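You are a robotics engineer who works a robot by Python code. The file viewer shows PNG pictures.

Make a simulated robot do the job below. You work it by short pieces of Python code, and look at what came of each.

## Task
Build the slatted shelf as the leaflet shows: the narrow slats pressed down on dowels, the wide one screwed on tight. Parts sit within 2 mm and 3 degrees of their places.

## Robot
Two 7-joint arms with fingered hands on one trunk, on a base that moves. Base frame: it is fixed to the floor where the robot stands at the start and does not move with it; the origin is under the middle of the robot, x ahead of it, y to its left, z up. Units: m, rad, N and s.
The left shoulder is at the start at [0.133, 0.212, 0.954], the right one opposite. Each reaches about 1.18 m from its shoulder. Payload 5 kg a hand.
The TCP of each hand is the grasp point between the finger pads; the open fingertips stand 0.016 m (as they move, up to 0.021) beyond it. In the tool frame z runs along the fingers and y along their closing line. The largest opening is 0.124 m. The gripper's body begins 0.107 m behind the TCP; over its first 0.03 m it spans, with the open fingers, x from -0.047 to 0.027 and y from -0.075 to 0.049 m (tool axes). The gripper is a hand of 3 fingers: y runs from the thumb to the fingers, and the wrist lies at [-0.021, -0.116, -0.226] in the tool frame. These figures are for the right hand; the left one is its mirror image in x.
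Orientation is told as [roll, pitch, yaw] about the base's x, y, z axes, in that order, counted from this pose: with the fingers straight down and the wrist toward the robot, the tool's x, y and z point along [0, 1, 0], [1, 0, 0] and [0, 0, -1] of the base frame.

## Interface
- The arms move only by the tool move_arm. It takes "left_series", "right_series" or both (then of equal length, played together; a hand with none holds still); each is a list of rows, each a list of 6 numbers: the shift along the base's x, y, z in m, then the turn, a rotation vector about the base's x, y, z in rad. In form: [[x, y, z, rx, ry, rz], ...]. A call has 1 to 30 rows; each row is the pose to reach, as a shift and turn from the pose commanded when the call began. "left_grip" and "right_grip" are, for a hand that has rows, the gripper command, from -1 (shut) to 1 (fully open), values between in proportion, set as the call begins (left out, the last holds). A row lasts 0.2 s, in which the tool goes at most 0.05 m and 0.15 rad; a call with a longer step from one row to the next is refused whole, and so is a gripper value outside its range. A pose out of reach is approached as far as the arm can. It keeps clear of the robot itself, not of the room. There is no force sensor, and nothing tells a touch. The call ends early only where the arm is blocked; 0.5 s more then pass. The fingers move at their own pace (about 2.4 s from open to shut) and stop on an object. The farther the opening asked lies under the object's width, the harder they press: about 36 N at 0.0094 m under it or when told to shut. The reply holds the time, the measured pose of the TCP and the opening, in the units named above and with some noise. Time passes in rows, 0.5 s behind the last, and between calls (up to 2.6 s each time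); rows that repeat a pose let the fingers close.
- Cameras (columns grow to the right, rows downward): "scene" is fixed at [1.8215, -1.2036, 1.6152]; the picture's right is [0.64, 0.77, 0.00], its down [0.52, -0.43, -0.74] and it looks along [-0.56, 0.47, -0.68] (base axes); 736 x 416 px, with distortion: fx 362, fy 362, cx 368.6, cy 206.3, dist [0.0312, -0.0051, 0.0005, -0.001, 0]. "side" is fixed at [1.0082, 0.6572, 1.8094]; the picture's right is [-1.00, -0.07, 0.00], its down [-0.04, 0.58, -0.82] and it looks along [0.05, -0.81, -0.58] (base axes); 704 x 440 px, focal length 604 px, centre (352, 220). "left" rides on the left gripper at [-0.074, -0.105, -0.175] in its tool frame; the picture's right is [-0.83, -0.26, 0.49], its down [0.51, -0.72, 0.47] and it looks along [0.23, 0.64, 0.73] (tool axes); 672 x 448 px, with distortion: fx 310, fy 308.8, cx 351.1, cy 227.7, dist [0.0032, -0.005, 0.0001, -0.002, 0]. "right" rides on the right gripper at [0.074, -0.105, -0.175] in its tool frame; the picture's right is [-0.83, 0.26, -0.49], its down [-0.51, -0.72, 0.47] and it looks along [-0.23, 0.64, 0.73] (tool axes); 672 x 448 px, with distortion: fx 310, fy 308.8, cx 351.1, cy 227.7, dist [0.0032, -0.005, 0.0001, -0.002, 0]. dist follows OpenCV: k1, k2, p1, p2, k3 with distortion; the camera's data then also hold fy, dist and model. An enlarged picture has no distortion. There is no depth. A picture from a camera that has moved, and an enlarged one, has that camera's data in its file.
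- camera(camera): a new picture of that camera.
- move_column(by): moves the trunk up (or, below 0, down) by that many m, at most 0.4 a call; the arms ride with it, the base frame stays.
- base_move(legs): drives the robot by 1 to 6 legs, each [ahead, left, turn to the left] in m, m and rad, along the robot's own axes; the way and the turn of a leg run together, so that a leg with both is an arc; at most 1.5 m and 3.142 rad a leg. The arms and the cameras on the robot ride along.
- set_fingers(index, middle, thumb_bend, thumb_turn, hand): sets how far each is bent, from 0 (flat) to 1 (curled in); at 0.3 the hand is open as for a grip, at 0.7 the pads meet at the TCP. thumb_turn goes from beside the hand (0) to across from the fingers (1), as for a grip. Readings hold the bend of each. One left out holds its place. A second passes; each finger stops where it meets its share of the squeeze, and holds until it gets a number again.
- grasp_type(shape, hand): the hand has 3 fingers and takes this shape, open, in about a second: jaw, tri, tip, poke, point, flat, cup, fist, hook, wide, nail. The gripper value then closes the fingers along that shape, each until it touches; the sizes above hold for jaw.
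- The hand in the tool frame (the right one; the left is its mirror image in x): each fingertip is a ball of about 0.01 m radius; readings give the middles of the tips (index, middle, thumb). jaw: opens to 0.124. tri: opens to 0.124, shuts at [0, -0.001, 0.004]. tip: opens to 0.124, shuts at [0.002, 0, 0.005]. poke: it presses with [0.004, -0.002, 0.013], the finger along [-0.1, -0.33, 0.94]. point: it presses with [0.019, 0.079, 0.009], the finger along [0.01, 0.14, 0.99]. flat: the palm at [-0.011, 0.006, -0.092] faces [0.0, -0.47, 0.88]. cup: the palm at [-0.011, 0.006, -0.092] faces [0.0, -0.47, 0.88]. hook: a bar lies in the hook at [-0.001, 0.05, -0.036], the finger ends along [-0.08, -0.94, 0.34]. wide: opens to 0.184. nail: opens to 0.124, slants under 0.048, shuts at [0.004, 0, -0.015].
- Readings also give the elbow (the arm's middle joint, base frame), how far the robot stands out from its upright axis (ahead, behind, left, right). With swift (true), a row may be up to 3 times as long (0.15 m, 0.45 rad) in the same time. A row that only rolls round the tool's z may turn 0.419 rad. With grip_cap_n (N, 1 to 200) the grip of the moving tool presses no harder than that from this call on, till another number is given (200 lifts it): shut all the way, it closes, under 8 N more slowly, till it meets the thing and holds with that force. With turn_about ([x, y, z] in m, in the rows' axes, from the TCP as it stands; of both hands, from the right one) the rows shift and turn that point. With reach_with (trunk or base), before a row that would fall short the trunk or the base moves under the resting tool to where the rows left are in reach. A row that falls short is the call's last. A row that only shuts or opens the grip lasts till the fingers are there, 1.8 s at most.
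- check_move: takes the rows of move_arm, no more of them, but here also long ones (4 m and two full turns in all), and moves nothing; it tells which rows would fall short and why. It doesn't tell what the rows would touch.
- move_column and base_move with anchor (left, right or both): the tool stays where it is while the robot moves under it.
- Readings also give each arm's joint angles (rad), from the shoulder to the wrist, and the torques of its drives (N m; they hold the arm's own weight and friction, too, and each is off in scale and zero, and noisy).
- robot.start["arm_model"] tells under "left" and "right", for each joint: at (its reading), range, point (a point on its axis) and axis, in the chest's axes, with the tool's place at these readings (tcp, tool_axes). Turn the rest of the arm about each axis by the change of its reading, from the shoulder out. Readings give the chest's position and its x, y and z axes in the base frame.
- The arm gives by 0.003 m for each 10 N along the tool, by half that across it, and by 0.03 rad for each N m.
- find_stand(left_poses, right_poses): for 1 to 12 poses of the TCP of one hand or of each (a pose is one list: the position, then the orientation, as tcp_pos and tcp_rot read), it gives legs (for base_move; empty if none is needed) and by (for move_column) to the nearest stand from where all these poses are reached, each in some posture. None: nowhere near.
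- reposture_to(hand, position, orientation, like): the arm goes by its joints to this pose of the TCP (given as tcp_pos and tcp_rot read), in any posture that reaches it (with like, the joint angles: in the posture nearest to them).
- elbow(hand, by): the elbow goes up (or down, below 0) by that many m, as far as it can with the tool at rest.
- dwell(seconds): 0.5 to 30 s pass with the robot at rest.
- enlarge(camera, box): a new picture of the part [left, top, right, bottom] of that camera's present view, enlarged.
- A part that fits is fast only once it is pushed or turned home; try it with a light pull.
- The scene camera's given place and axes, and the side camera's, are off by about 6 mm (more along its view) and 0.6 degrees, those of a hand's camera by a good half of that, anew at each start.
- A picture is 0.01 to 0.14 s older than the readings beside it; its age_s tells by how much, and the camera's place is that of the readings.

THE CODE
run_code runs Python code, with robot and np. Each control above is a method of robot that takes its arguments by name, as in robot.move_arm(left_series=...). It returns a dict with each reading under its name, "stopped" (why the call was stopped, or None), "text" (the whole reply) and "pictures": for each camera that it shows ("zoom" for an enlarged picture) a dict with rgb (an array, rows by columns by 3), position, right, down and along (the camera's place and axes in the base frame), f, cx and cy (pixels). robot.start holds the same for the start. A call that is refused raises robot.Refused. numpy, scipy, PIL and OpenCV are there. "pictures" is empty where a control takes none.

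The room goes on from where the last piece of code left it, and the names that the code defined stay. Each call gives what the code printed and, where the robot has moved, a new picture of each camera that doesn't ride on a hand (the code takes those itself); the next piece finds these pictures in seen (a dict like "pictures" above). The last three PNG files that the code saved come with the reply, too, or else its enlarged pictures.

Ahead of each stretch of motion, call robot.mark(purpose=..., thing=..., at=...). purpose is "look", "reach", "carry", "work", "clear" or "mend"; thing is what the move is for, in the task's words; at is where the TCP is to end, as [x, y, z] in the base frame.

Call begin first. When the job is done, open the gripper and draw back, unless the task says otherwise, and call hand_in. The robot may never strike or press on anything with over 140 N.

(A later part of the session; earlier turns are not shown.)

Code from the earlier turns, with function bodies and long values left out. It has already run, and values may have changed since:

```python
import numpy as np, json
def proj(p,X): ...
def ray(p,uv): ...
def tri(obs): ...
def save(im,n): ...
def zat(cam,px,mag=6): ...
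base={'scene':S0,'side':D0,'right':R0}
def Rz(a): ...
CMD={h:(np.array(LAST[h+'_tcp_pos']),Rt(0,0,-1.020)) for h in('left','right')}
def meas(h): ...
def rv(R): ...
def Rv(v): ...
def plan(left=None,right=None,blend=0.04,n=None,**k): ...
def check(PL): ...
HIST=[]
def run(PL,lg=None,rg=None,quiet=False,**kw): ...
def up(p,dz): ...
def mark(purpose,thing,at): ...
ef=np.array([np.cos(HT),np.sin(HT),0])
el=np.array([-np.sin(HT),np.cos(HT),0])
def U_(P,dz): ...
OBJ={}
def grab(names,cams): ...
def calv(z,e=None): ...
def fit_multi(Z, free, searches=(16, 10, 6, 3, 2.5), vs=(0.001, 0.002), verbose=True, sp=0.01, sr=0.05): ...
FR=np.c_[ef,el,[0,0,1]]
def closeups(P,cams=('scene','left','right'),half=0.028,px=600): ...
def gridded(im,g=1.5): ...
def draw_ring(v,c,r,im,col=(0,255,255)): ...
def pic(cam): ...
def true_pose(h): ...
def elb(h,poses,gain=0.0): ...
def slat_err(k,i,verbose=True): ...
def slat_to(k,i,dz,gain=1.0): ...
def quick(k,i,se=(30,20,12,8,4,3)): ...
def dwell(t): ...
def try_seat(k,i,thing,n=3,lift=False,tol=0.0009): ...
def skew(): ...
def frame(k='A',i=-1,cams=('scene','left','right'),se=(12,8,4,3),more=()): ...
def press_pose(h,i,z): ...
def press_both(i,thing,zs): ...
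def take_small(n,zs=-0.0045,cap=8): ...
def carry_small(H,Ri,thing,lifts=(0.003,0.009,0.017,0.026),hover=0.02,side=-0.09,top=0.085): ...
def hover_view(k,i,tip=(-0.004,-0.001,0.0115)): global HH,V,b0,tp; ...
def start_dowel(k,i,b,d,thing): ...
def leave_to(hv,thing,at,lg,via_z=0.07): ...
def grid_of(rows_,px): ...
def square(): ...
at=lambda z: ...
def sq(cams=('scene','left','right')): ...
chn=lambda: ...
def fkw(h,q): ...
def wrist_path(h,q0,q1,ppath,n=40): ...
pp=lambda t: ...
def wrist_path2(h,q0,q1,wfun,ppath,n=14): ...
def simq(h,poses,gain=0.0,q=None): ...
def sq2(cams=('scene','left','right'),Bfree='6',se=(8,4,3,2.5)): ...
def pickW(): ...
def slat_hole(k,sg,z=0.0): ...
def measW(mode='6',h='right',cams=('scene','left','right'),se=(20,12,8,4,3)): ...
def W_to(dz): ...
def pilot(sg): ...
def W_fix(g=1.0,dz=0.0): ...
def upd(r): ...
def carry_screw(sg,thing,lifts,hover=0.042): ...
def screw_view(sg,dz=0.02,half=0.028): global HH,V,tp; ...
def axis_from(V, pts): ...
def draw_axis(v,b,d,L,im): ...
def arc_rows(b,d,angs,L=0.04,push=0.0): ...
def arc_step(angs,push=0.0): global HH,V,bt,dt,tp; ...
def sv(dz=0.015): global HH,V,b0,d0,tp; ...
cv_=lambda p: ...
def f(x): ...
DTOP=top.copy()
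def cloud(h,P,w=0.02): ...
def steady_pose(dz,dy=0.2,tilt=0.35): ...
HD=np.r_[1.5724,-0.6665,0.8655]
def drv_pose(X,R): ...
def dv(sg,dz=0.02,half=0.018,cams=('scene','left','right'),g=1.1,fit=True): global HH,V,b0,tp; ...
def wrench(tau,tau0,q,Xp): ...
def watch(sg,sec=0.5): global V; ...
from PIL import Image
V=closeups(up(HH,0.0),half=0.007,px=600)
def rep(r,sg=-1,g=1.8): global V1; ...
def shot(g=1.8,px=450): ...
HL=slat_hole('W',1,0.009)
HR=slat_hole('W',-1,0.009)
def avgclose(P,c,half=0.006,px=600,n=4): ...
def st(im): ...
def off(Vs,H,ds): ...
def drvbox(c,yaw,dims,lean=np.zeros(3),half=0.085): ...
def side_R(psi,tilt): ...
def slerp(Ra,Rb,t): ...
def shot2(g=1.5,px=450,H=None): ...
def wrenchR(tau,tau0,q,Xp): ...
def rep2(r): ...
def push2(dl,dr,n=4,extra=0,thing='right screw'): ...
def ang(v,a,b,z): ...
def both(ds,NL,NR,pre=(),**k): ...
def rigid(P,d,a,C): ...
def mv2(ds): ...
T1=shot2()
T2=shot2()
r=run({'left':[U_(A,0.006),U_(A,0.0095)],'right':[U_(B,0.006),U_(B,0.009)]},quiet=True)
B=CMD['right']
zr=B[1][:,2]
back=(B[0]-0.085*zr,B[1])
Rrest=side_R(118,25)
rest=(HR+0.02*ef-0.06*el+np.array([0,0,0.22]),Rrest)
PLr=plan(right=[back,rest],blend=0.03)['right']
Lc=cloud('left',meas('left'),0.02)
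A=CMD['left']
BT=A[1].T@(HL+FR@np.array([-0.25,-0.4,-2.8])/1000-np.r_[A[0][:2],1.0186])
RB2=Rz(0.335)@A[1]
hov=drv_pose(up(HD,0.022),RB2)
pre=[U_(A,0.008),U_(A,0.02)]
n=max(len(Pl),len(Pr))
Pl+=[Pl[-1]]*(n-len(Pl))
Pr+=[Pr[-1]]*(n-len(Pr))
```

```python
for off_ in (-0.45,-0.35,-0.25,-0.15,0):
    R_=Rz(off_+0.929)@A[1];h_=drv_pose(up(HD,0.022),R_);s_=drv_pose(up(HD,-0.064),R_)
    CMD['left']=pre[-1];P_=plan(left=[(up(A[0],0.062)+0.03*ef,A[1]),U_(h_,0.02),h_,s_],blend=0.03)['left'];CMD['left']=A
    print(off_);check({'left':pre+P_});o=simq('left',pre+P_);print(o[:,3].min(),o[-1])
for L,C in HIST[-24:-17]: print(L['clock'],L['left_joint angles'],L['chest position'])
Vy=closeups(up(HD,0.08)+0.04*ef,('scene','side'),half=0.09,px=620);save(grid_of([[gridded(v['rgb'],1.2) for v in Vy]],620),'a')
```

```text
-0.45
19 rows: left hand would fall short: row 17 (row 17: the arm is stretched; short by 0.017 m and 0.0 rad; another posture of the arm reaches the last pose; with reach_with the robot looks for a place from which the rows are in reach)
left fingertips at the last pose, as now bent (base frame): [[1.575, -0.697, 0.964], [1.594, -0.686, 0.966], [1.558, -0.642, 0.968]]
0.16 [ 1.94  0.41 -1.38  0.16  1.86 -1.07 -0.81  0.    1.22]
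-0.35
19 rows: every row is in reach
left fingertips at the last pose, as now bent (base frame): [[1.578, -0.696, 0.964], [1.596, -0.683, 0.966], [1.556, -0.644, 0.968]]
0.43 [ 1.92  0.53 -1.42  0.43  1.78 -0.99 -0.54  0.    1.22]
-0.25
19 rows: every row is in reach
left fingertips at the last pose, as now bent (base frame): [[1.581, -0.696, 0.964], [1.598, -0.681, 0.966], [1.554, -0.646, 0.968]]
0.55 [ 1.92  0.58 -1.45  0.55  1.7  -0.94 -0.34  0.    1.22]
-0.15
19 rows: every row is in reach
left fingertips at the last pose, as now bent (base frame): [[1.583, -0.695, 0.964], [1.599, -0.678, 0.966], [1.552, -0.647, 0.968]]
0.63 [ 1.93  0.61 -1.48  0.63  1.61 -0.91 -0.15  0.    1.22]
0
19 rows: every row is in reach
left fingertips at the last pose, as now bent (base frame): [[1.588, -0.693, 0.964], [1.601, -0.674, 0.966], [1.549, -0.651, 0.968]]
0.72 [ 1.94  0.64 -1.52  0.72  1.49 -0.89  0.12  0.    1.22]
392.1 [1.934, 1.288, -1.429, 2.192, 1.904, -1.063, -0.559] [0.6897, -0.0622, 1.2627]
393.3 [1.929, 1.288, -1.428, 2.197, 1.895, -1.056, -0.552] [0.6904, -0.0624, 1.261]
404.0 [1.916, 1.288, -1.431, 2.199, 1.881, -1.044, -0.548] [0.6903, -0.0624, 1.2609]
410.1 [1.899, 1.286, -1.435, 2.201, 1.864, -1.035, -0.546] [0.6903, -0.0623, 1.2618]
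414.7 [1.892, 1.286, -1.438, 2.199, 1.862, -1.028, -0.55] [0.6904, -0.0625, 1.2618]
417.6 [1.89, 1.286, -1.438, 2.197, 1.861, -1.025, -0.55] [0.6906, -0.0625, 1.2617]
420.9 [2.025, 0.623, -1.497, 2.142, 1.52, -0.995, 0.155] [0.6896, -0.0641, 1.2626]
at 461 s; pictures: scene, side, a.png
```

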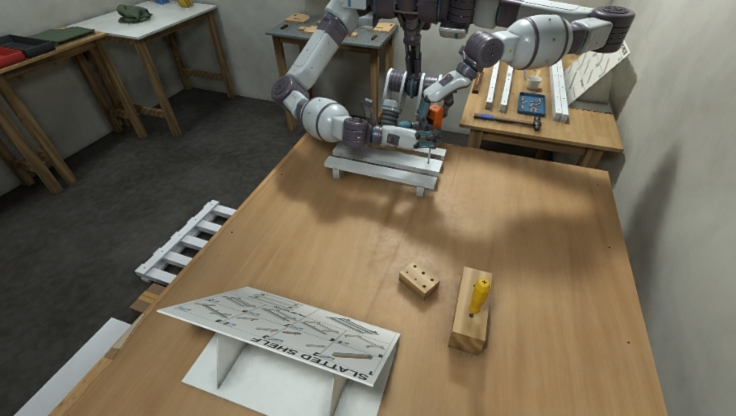

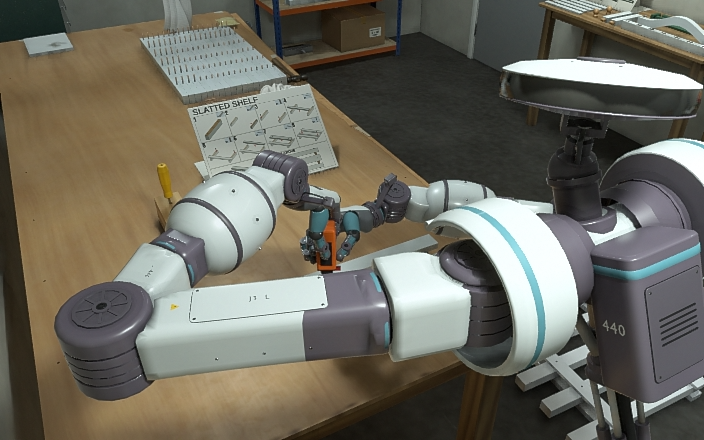

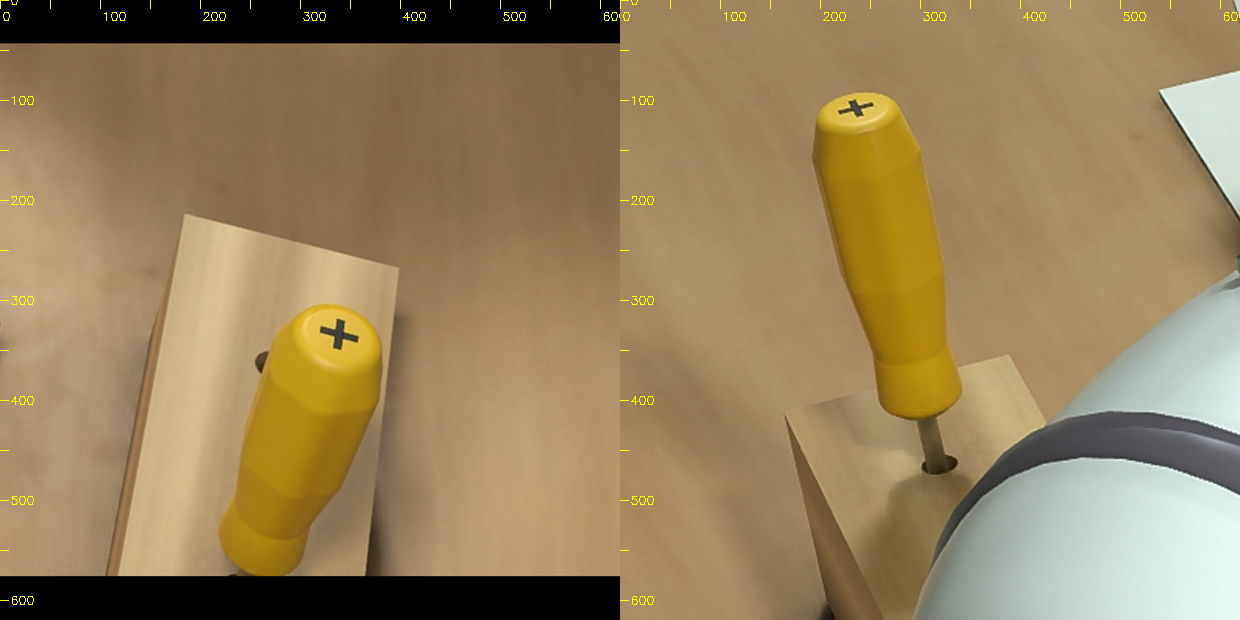

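```python
RB2=Rz(-0.25+0.929)@A[1]
hov=drv_pose(up(HD,0.016),RB2)
CMD['left']=pre[-1]
Pl=plan(left=[(up(A[0],0.062)+0.03*ef,A[1]),U_(hov,0.026),hov],blend=0.03)['left'];CMD['left']=A
Pl=[A]*7+pre+Pl;Pr=[B]*4+PLr
n=max(len(Pl),len(Pr));Pl+=[Pl[-1]]*(n-len(Pl));Pr+=[Pr[-1]]*(n-len(Pr))
c=check({'left':Pl,'right':Pr});assert 'every row' in c['text']
mark('carry','screwdriver back to its stand',hov[0])
r=run({'left':Pl,'right':Pr},rg=1.0);print(r['left_fingertips'],r['left_bend'])
def standview(dz=0.008,half=0.02):
    global V,HDn
    Z=grab(['stand'],['scene','left']);c0,R0=OBJ['stand']['c'].copy(),OBJ['stand']['R'].copy()
    fit_multi(Z,{'stand':'flat'},searches=(12,8,4,3),verbose=True)
    HDn=OBJ['stand']['c']+OBJ['stand']['R']@HDloc
    tp=true_pose('left');b0=tp[0]+tp[1]@BT;print('hole',HDn,'pred tip',(FR.T@(b0-HDn)*1000).round(1),'lag',(FR.T@(tp[0]-CMD['left'][0])*1000).round(1))
    V=closeups(up(HDn,dz),('scene','side','left'),half=half,px=600)
    save(grid_of([[draw_axis(v,b0,np.array([0,0,1.]),0.02,draw_ring(v,HDn,0.005,gridded(v['rgb'],1.1))) for v in V]],600),'a')
HDloc=OBJ['stand']['R'].T@(HD-OBJ['stand']['c']);print(HDloc)
standview()
```

```text
24 rows: every row is in reach
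left fingertips at the last pose, as now bent (base frame): [[1.581, -0.696, 1.044], [1.598, -0.681, 1.046], [1.554, -0.646, 1.048]]
right fingertips at the last pose, as now bent (base frame): [[0.853, -0.584, 1.081], [0.85, -0.594, 1.058], [0.803, -0.561, 1.074]]
t 469.7 rows 24 chest [0.6899, -0.0636, 1.2658]
  left [ 1.5775 -0.6655  1.0506] err mm [-0.   0.1  1.3] mrad [-3.2  2.6 -0.9] w 0.0302 q [1.998, 0.586, -1.414, 0.565, 1.648, -1.04, -0.309] elb [1.2977, -0.1984, 1.2546]
  right [ 0.8255 -0.5784  1.0761] err mm [-1.8 -0.   2.5] mrad [-1.5  4.3  0.2] w 0.1227 q [1.183, 1.264, -0.845, 2.066, 2.334, -0.747, 0.188] elb [0.2059, -0.5366, 1.1489]
[[-0.0072, 0.0299, 0.0055], [0.0167, 0.0213, 0.0028], [-0.018, -0.0266, 0.0022]] [0.57, 0.64, 0.59, 0.93]
[-0.0436 -0.      0.035 ]
stand moved [-0.  -0.   0.  -0.  -0.   0.1] sd [ 0.04  0.05 10.   50.   50.    0.49]
 view left [-0.7 -1.6  1.1 -0.6  0.3  0.8]
  [('sc', 'stand', 101, 102), ('sc', 'stand', 154, 156), ('le', 'stand', 119, 126), ('le', 'stand', 51, 52)]
hole [ 1.5724 -0.6665  0.8655] pred tip [ 1.7  0.6 16.4] lag [1.1 1.  0.4]
at 470 s; pictures: scene, side, a.png
```

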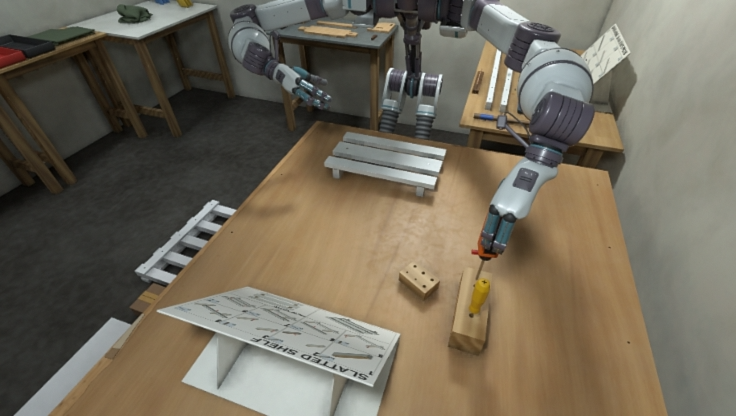

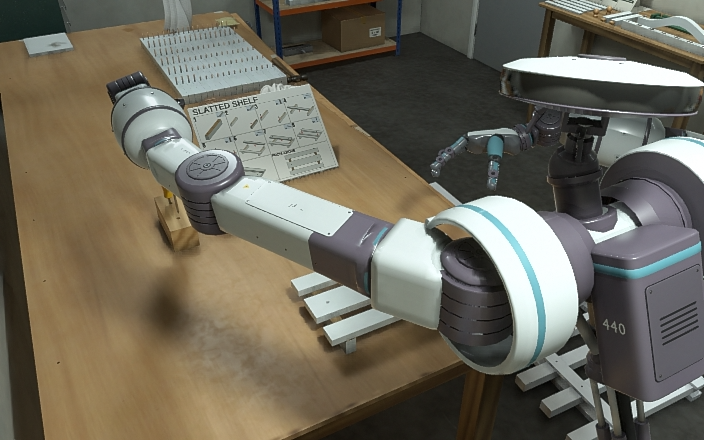

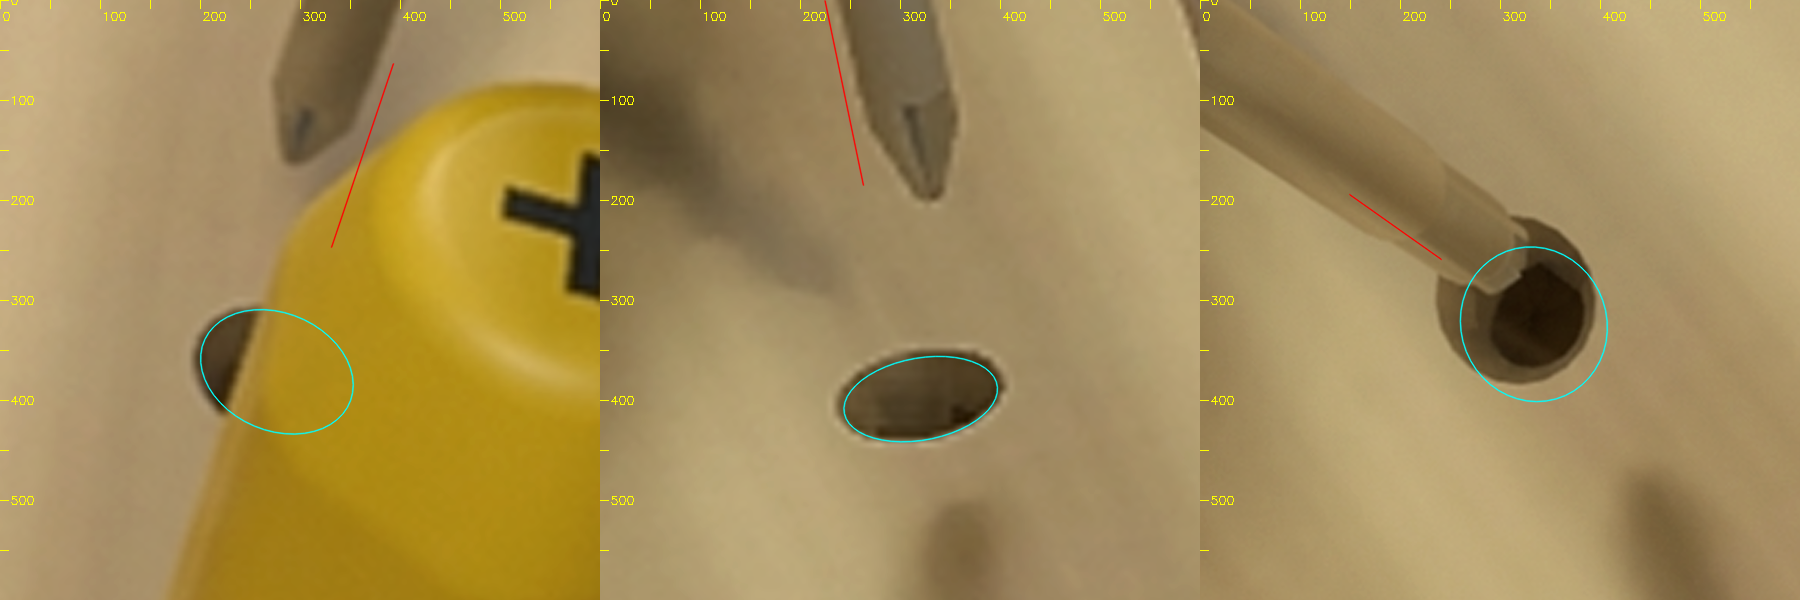

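```python
vs={v['src']:v for v in V}
off(V,HDn,[(295-272,160-371),(328-320,197-396),(318-315,266-300)])
Vb=closeups(up(HDn,0.055),('scene','side','left'),half=0.045,px=600)
b,res=tri([(vs['scene'],np.array([295,160.])),(vs['side'],np.array([328,197.]))]);print('tip',(FR.T@(b-HDn)*1000).round(2),res)
save(grid_of([[draw_axis(v,b,np.array([0,0,1.]),0.08,gridded(v['rgb'],1.1)) for v in Vb]],600),'a')
```

```text
[-3.82 -2.73 17.63] [-5.8 -0.9  2.8  0.1 -7.7  4.9] [0.1439 0.1138 0.1865]
tip [-3.6  -2.6  17.65] [2.443431191625051e-05, 2.443431191649845e-05]
at 470 s; pictures: a.png
```

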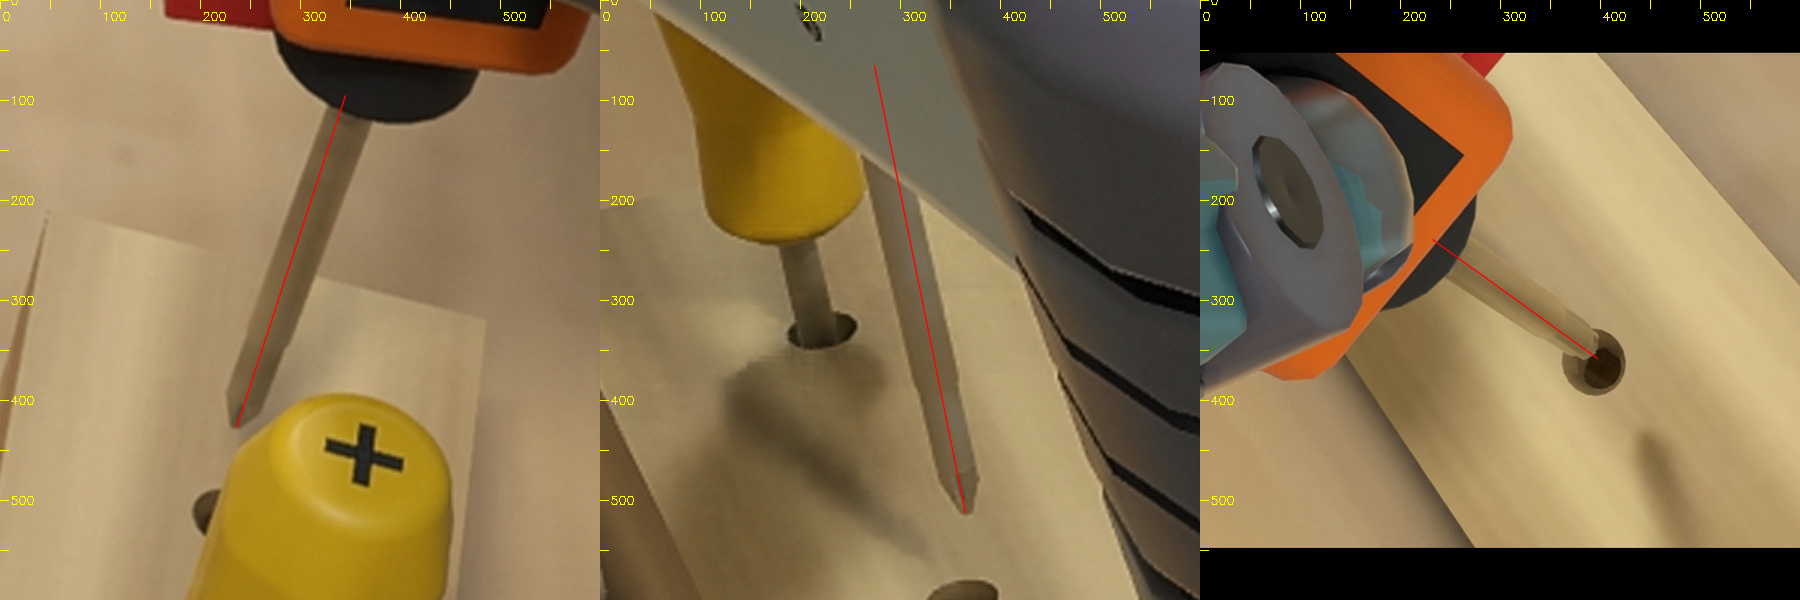

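```python
L=[(Vb[0],(236,427),(351,115)),(Vb[1],(365,513),(290,180)),(Vb[2],(392,350),(260,255))]
N=np.array([np.cross(ray(v,np.array(a,float))[0],ray(v,np.array(c,float))[0]) for v,a,c in L]);N/=np.linalg.norm(N,axis=1)[:,None]
d=np.linalg.svd(N)[2][-1];d*=np.sign(d[2]);print('axis',FR.T@d,N@d)
b=HDn+FR@np.array([-3.7,-2.65,17.65])/1000
cr=np.cross(d,[0,0,1.]);dR=Rv(cr)
A=CMD['left']
def tipto(X): return X+dR@(A[0]-b),dR@A[1]
rows_=[(0.5*(A[0]+tipto(up(HDn,0.012))[0]),Rv(cr/2)@A[1]),tipto(up(HDn,0.008)),tipto(up(HDn,0.003)),tipto(up(HDn,-0.002))]
print([(FR.T@(p-A[0])*1000).round(1) for p,R in rows_])
r=run({'left':rows_});tq0=r['left_joint torques']
base['left']=pic('left');V=closeups(up(HDn,0.003),('scene','side','left'),half=0.014,px=600)
save(grid_of([[gridded(v['rgb'],1.1) for v in V]],600),'a')
```

```text
axis [0.0384 0.0135 0.9992] [-0.0024 -0.0025  0.0001]
[array([-1.3,  0.2, -2.7]), array([-2.7,  0.4, -9.5]), array([ -2.7,   0.4, -14.5]), array([ -2.7,   0.4, -19.5])]
t 471.0 rows 4 chest [0.6919, -0.0656, 1.2606]
  left [ 1.577  -0.6627  1.0309] err mm [0.5 0.4 1. ] mrad [ 3.5  4.9 -3.1] w 0.0302 q [1.995, 0.641, -1.473, 0.674, 1.658, -0.967, -0.257] elb [1.3112, -0.1785, 1.246]
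at 471 s; pictures: scene, side, a.png
```

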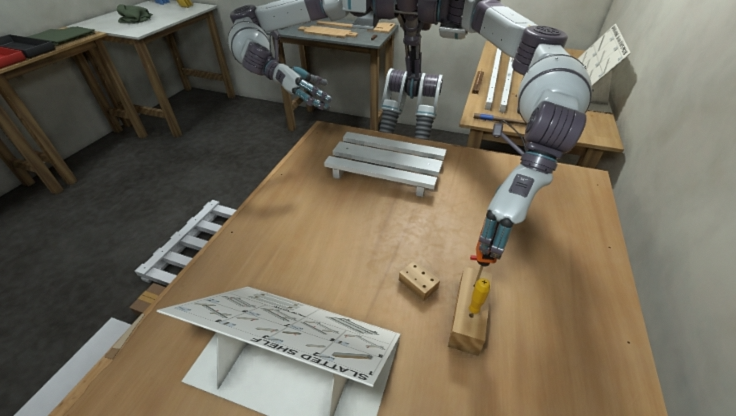

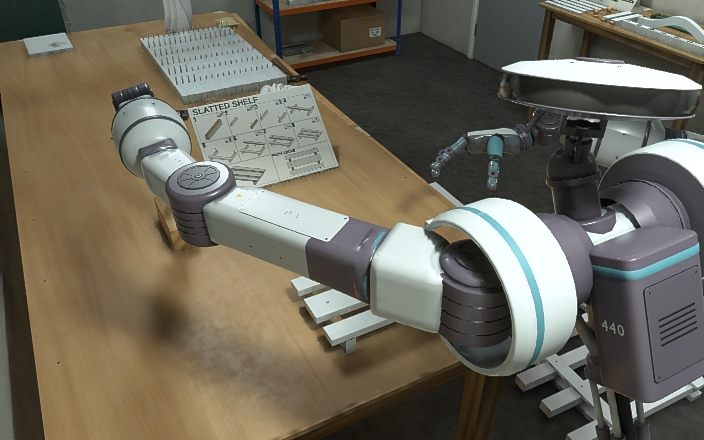

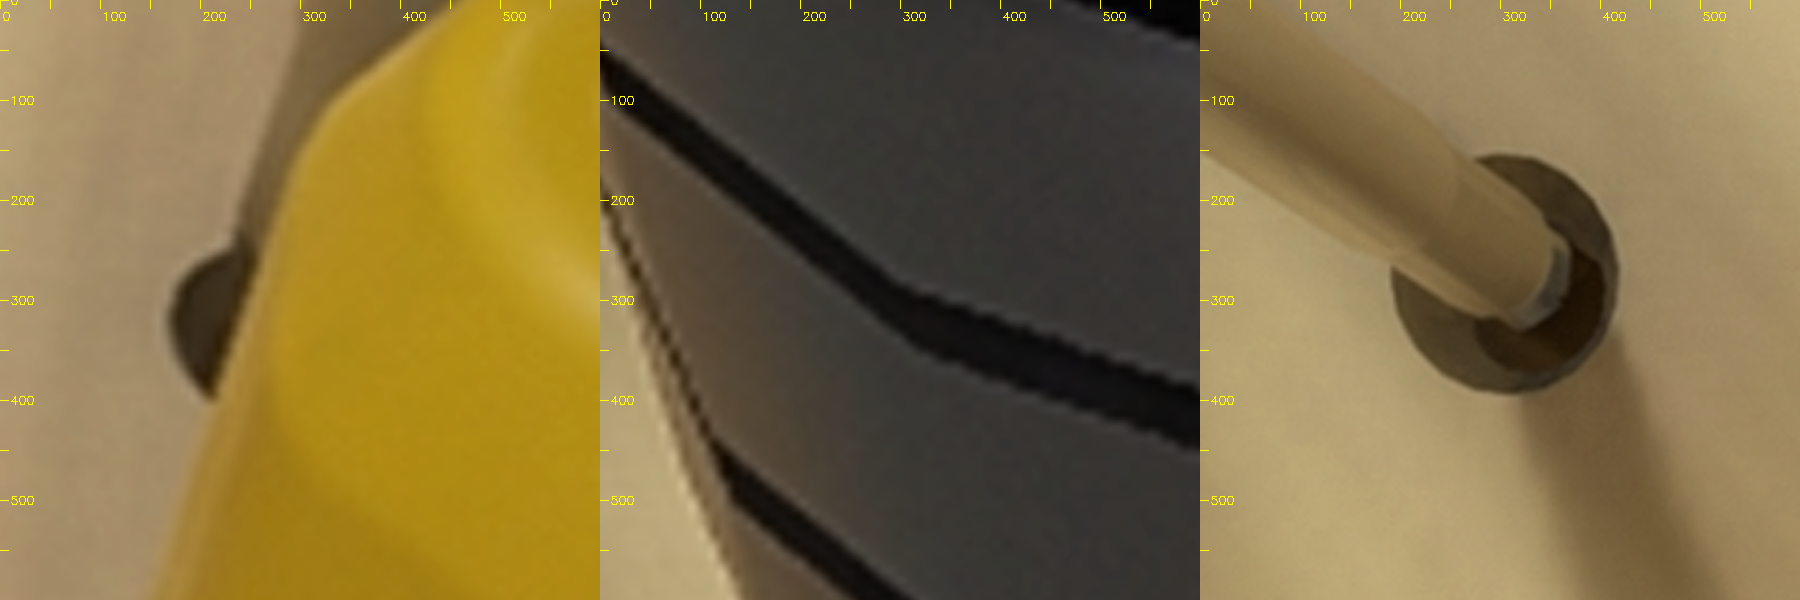

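```python
A=CMD['left'];zs=[0.005,0.012,0.022,0.034,0.046,0.055,0.060,0.062]
mark('carry','screwdriver back to its stand',up(A[0],-zs[-1]))
r=run({'left':[U_(A,-z) for z in zs]});print(wrench(r['left_joint torques'],tq0,r['left_joint angles'],HDn)[0],r['left_fingertips'])
base['left']=pic('left')
Vd=drvbox(up(DTOP,-0.053)+0.001*el,np.radians(90+12),(0.042,0.038,0.106),half=0.10)
```

```text
t 473.0 rows 8 chest [0.6918, -0.0655, 1.2606]
  left [ 1.576  -0.6631  0.9683] err mm [-0.5 -0.   0.4] mrad [ 1.6  4.3 -3.1] w 0.0302 q [1.911, 0.63, -1.438, 0.653, 1.646, -0.902, -0.286] elb [1.3073, -0.1791, 1.2104]
[ 0.97 -0.78 -0.17 -0.11] [[-0.0057, 0.0296, 0.0046], [0.0162, 0.0201, 0.0029], [-0.018, -0.0266, 0.0022]]
['scene', 'side', 'left']
at 473 s; pictures: scene, side, a.png
```

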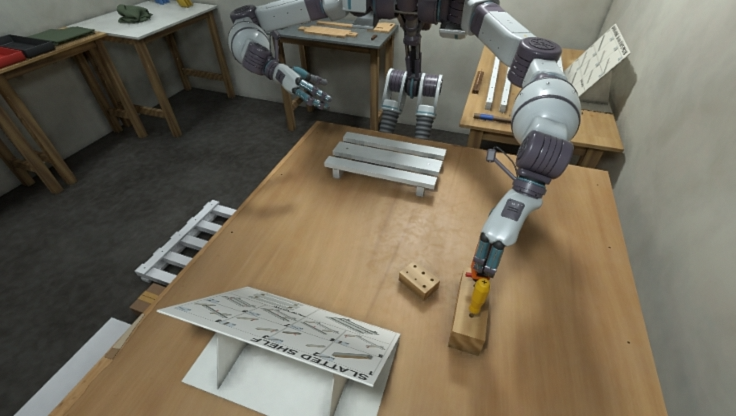

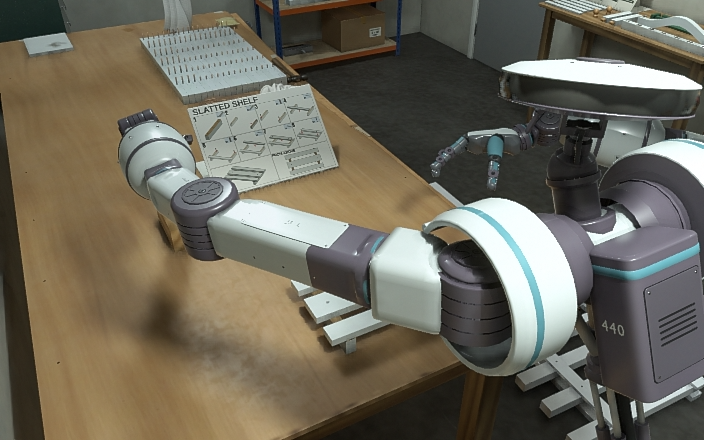

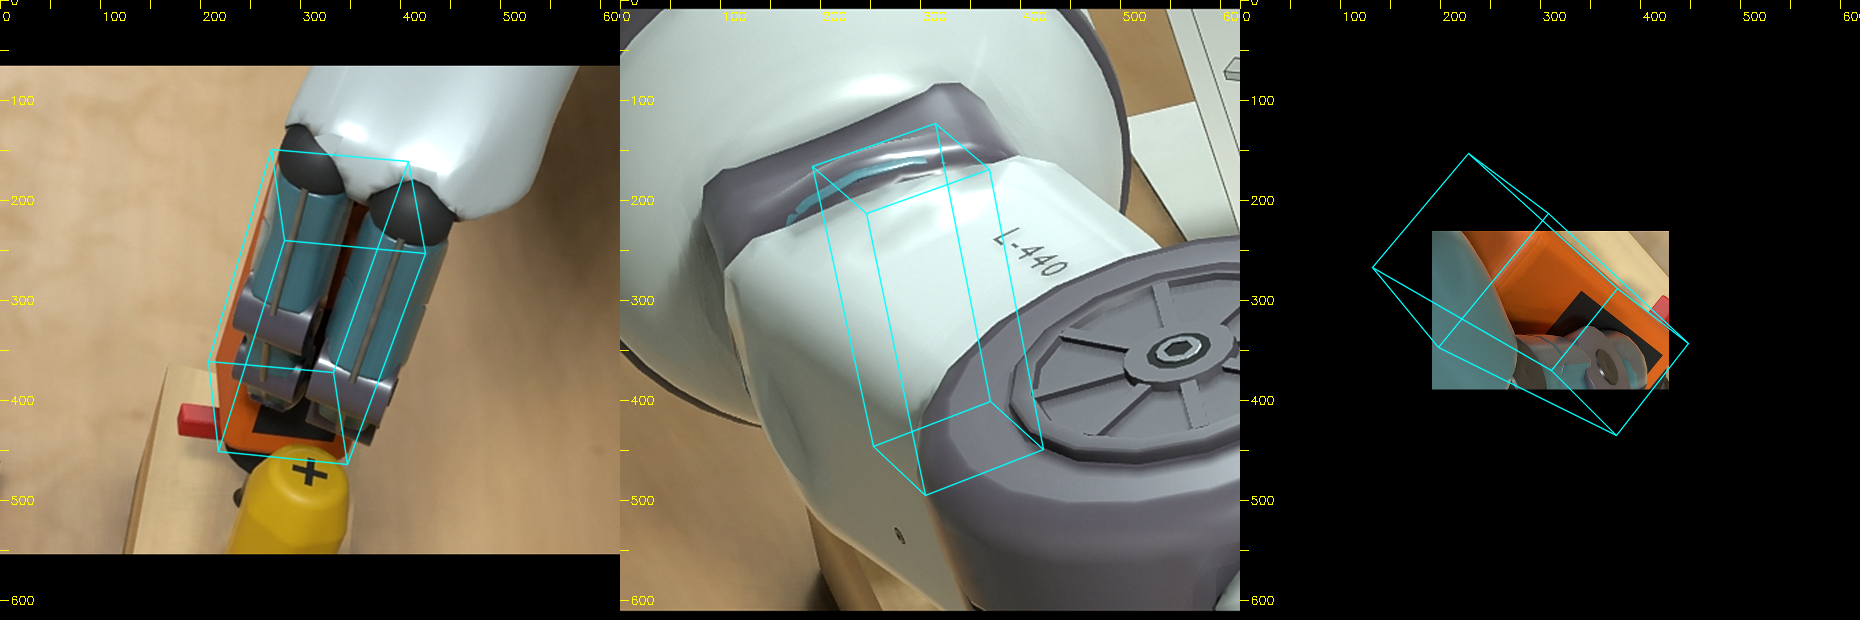

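```python
mark('clear','screwdriver',CMD['left'][0])
r=upd(robot.set_fingers(index=0.52,middle=0.58,thumb_bend=0.51,hand='left'));print(r['left_fingertips'],r['left_bend'],r['stopped'])
base['left']=pic('left')
Vd=drvbox(up(DTOP,-0.053)+0.001*el,np.radians(90+12),(0.042,0.038,0.106),half=0.10)
```

```text
[[-0.0079, 0.0373, 0.0051], [0.0143, 0.0305, 0.0052], [-0.0057, -0.0409, 0.0022]] [0.52, 0.57, 0.5, 0.98] None
['scene', 'side', 'left']
at 474 s; pictures: scene, side, a.png
```

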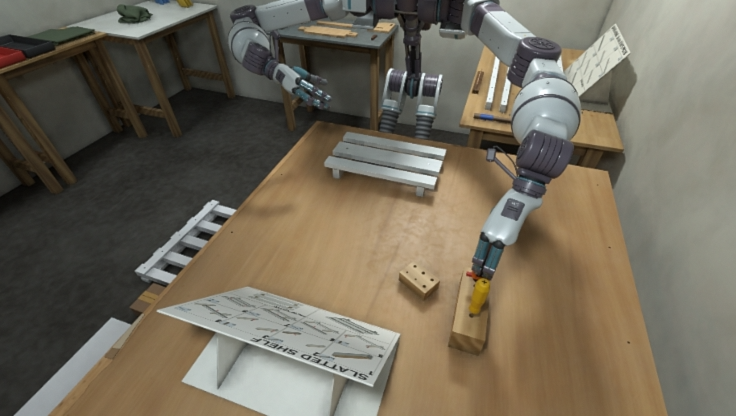

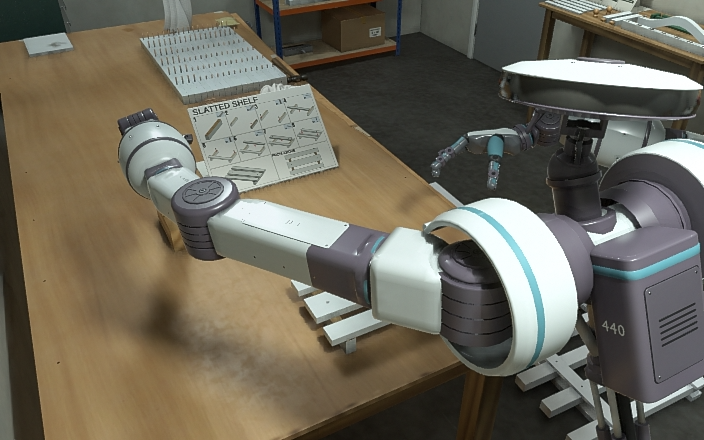

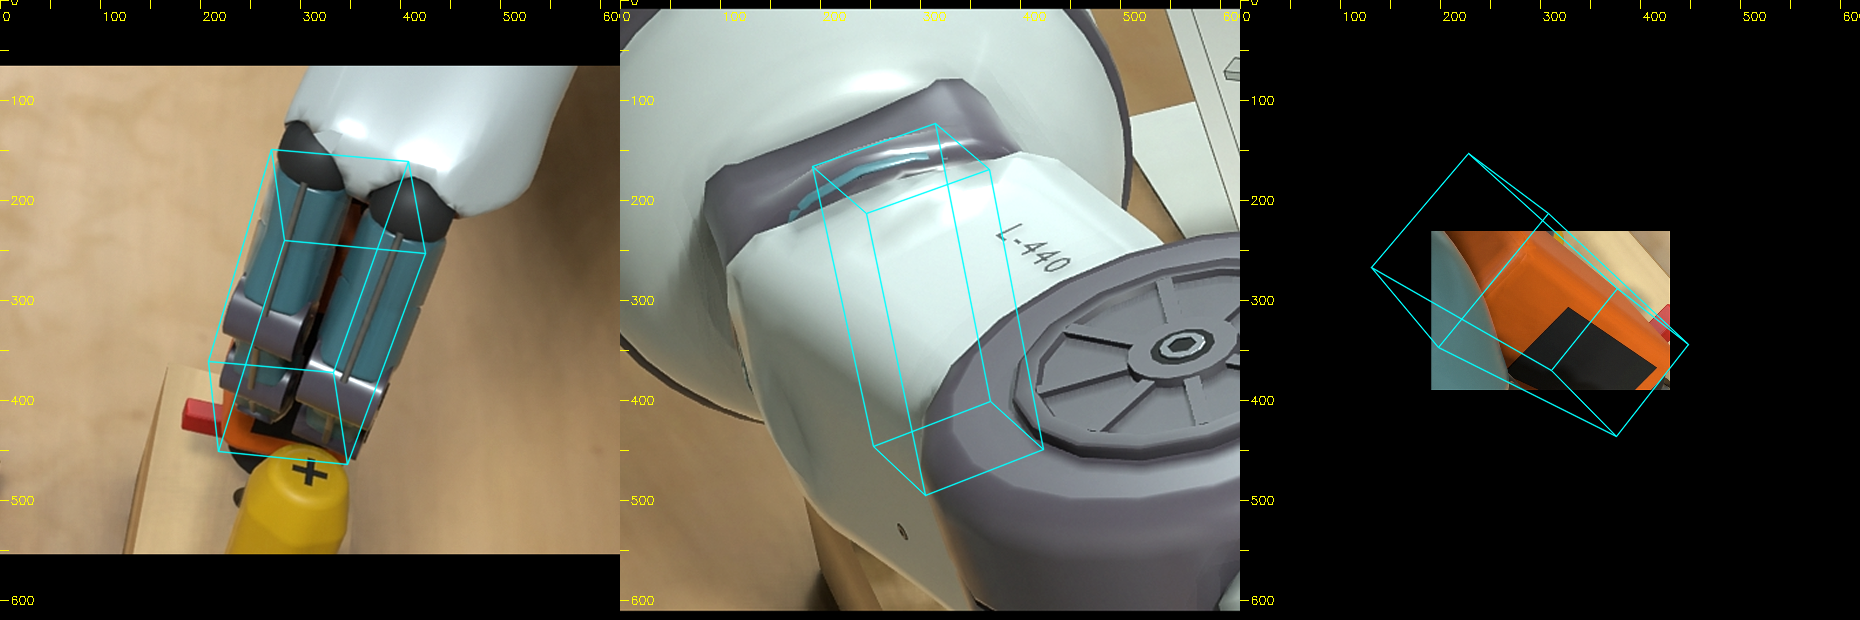

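```python
A=CMD['left']
rows_=[(up(A[0],z)-0.012*ef*max(0,(z-0.072)/0.028),A[1]) for z in (0.008,0.024,0.048,0.074,0.10)]
mark('clear','screwdriver',rows_[-1][0])
r=run({'left':rows_})
restL=(up(A[0],0.135)-0.22*ef+0.02*el,Rz(-0.15)@A[1])
PL=plan(left=[restL]);c=check(PL);assert 'every row' in c['text']
mark('clear','screwdriver',restL[0])
r=run(PL,lg=1.0)
base['left']=pic('left');base['right']=pic('right')
Vd=drvbox(up(DTOP,-0.053),np.radians(90+5),(0.042,0.038,0.106),half=0.11)
```

```text
t 475.7 rows 5 chest [0.6913, -0.066, 1.2591]
  left [ 1.5695 -0.6509  1.0693] err mm [-0.7  2.   1.4] mrad [2.8 0.5 1.9] w 0.0642 q [2.051, 0.695, -1.501, 0.773, 1.646, -0.997, -0.192] elb [1.3235, -0.155, 1.2638]
7 rows: every row is in reach
left fingertips at the last pose, as now bent (base frame): [[1.477, -0.504, 1.099], [1.498, -0.492, 1.098], [1.467, -0.425, 1.1]]
t 477.6 rows 7 chest [0.6896, -0.0638, 1.2625]
  left [ 1.481  -0.4658  1.1027] err mm [ 2.3 -0.8 -0.2] mrad [-0.1 -6.5  2. ] w 0.117 q [2.072, 1.185, -1.477, 1.529, 1.614, -1.049, -0.047] elb [1.358, 0.0762, 1.2664]
['scene', 'side', 'right', 'left']
at 482 s; pictures: scene, side, a.png
```

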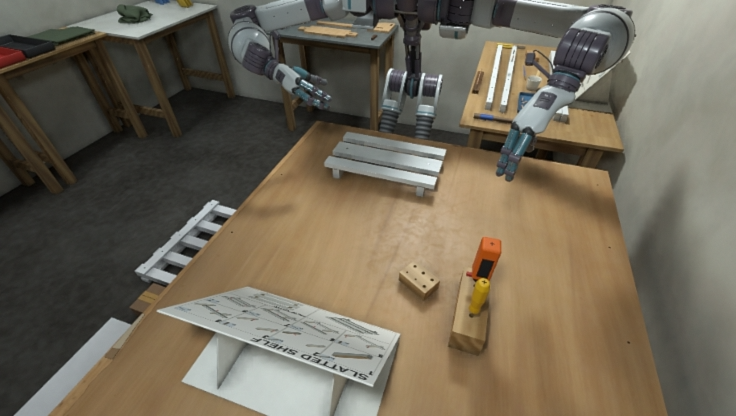

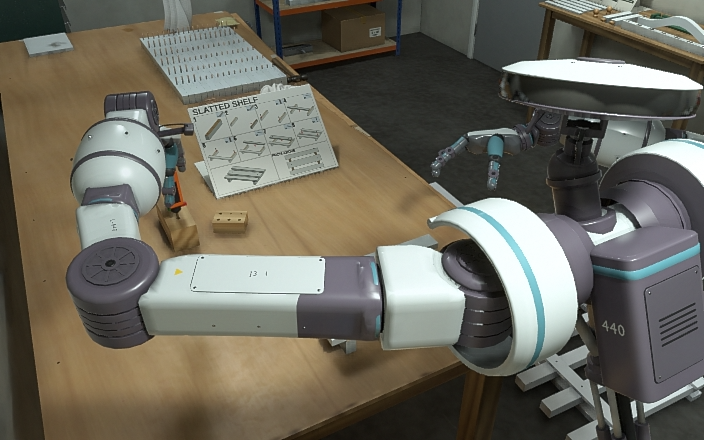

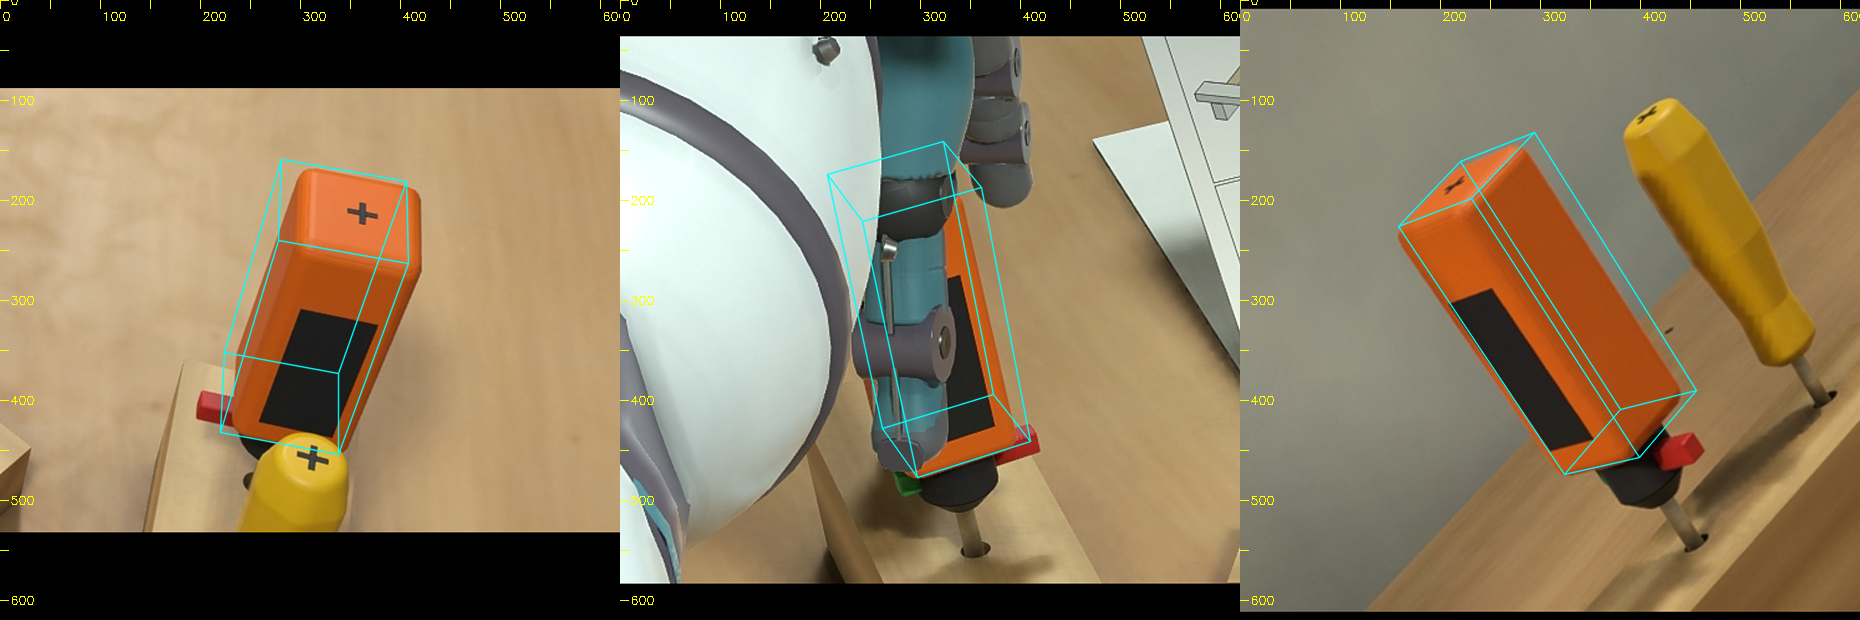

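```python
Z=grab(['W','A','B','R1','R2'],['scene','right']);fit_multi(Z,{k:'flat' for k in('W','A','B','R1','R2')},searches=(8,4,3,2.5),verbose=True);square()
R1=OBJ['R1'];ax=R1['R'][:,0]*np.sign(R1['R'][:,0]@ef);ay=np.cross([0,0,1],ax)
for k in('R2','A','W','B'):
    o=OBJ[k];d=o['c']-R1['c'];a=o['R'][:,0];print(k,np.round([d@ax*1000,d@ay*1000,d[2]*1000],2),'angle',round((np.degrees(np.arctan2(a@ay,a@ax))+45)%90-45,2))
import copy
keep=copy.deepcopy(OBJ);fit_multi(Z,{'W':'6','A':'6','B':'6','R1':'flat','R2':'flat'},searches=(3,2.5),verbose=False)
for k in('A','W','B'): print(k,'underside above rail top mm',[round(1000*(slat_hole(k,s,-0.009)[2]-(OBJ['R1']['c'][2]+0.02)),2) for s in(-1,1)])
OBJ.update(keep)
zs=[zat('scene',proj(calv(base['scene']),P)[0],6)['rgb'] for P in(HR,HL)]
zr=[zat('right',proj(calv(base['right']),P)[0],3)['rgb'] for P in(HR,HL)]
save(np.vstack([np.hstack(zs),np.pad(np.hstack(zr),((0,0),(0,2*736-2*672),(0,0)))]),'a')
z=robot.enlarge(camera='scene',box=[305,115,465,205])['pictures']['zoom']['rgb'];Image.fromarray(z).resize((1472,832),Image.LANCZOS).save('b.png')
Image.fromarray(np.vstack([robot.start['pictures']['scene']['rgb'],pic('scene')['rgb']])).save('c.png')
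```

```text
W moved [-0.1 -0.1  0.   0.  -0.  -0.3] sd [ 0.05  0.04 10.   50.   50.    0.29]
A moved [ 0.2 -0.1  0.  -0.   0.   0.3] sd [ 0.1   0.07 10.   50.   50.    0.41]
B moved [ 0.1  0.1  0.  -0.  -0.  -0.3] sd [ 0.07  0.05 10.   50.   50.    0.31]
R1 moved [ 0.2 -0.   0.   0.   0.  -0.2] sd [ 0.11  0.14 10.   50.   50.    1.2 ]
R2 moved [ 0.1  0.   0.   0.  -0.  -1. ] sd [ 0.11  0.15 10.   50.   50.    0.75]
 view right [-0.4 -0.  -0.2 -0.5 -1.3 -0.2]
  [('sc', 'W', 303, 303), ('sc', 'W', 288, 288), ('sc', 'A', 259, 294), ('sc', 'A', 227, 306), ('sc', 'B', 250, 268), ('sc', 'B', 234, 282), ('sc', 'R1', 78, 85), ('sc', 'R1', 74, 87), ('sc', 'R2', 66, 74), ('sc', 'R2', 80, 86), ('ri', 'W', 117, 117), ('ri', 'W', 134, 134), ('ri', 'A', 164, 181), ('ri', 'B', 143, 186), ('ri', 'B', 80, 95), ('ri', 'R1', 28, 28), ('ri', 'R2', 22, 30), ('ri', 'R2', 28, 29)]
hole mouth minus rail hole (fwd,left,up mm): right [ 0.5  -0.05  0.  ] left [0.29 0.03 0.  ] roll 0.0
R2 in R1 [ -0.27 309.93   0.  ] [0.  0.  0.1]
near 309.92 far 309.94
far holes off square (+left) [-0.28, -0.26]
abs [('R1', array([ -90.3, -155.2])), ('R1', array([  89.7, -155.3])), ('R2', array([-90.3, 154.7])), ('R2', array([ 89.7, 154.6]))]
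R2 [ -0.27 309.93   0.  ] angle 0.01
A [-89.74 154.95  29.  ] angle 0.09
W [  0.09 155.04  29.  ] angle -0.03
B [ 90.27 155.15  29.  ] angle 0.06
A underside above rail top mm [np.float64(-0.32), np.float64(-0.22)]
W underside above rail top mm [np.float64(-0.24), np.float64(-0.11)]
B underside above rail top mm [np.float64(-0.16), np.float64(-0.16)]
at 503 s; pictures: a.png, b.png, c.png
```

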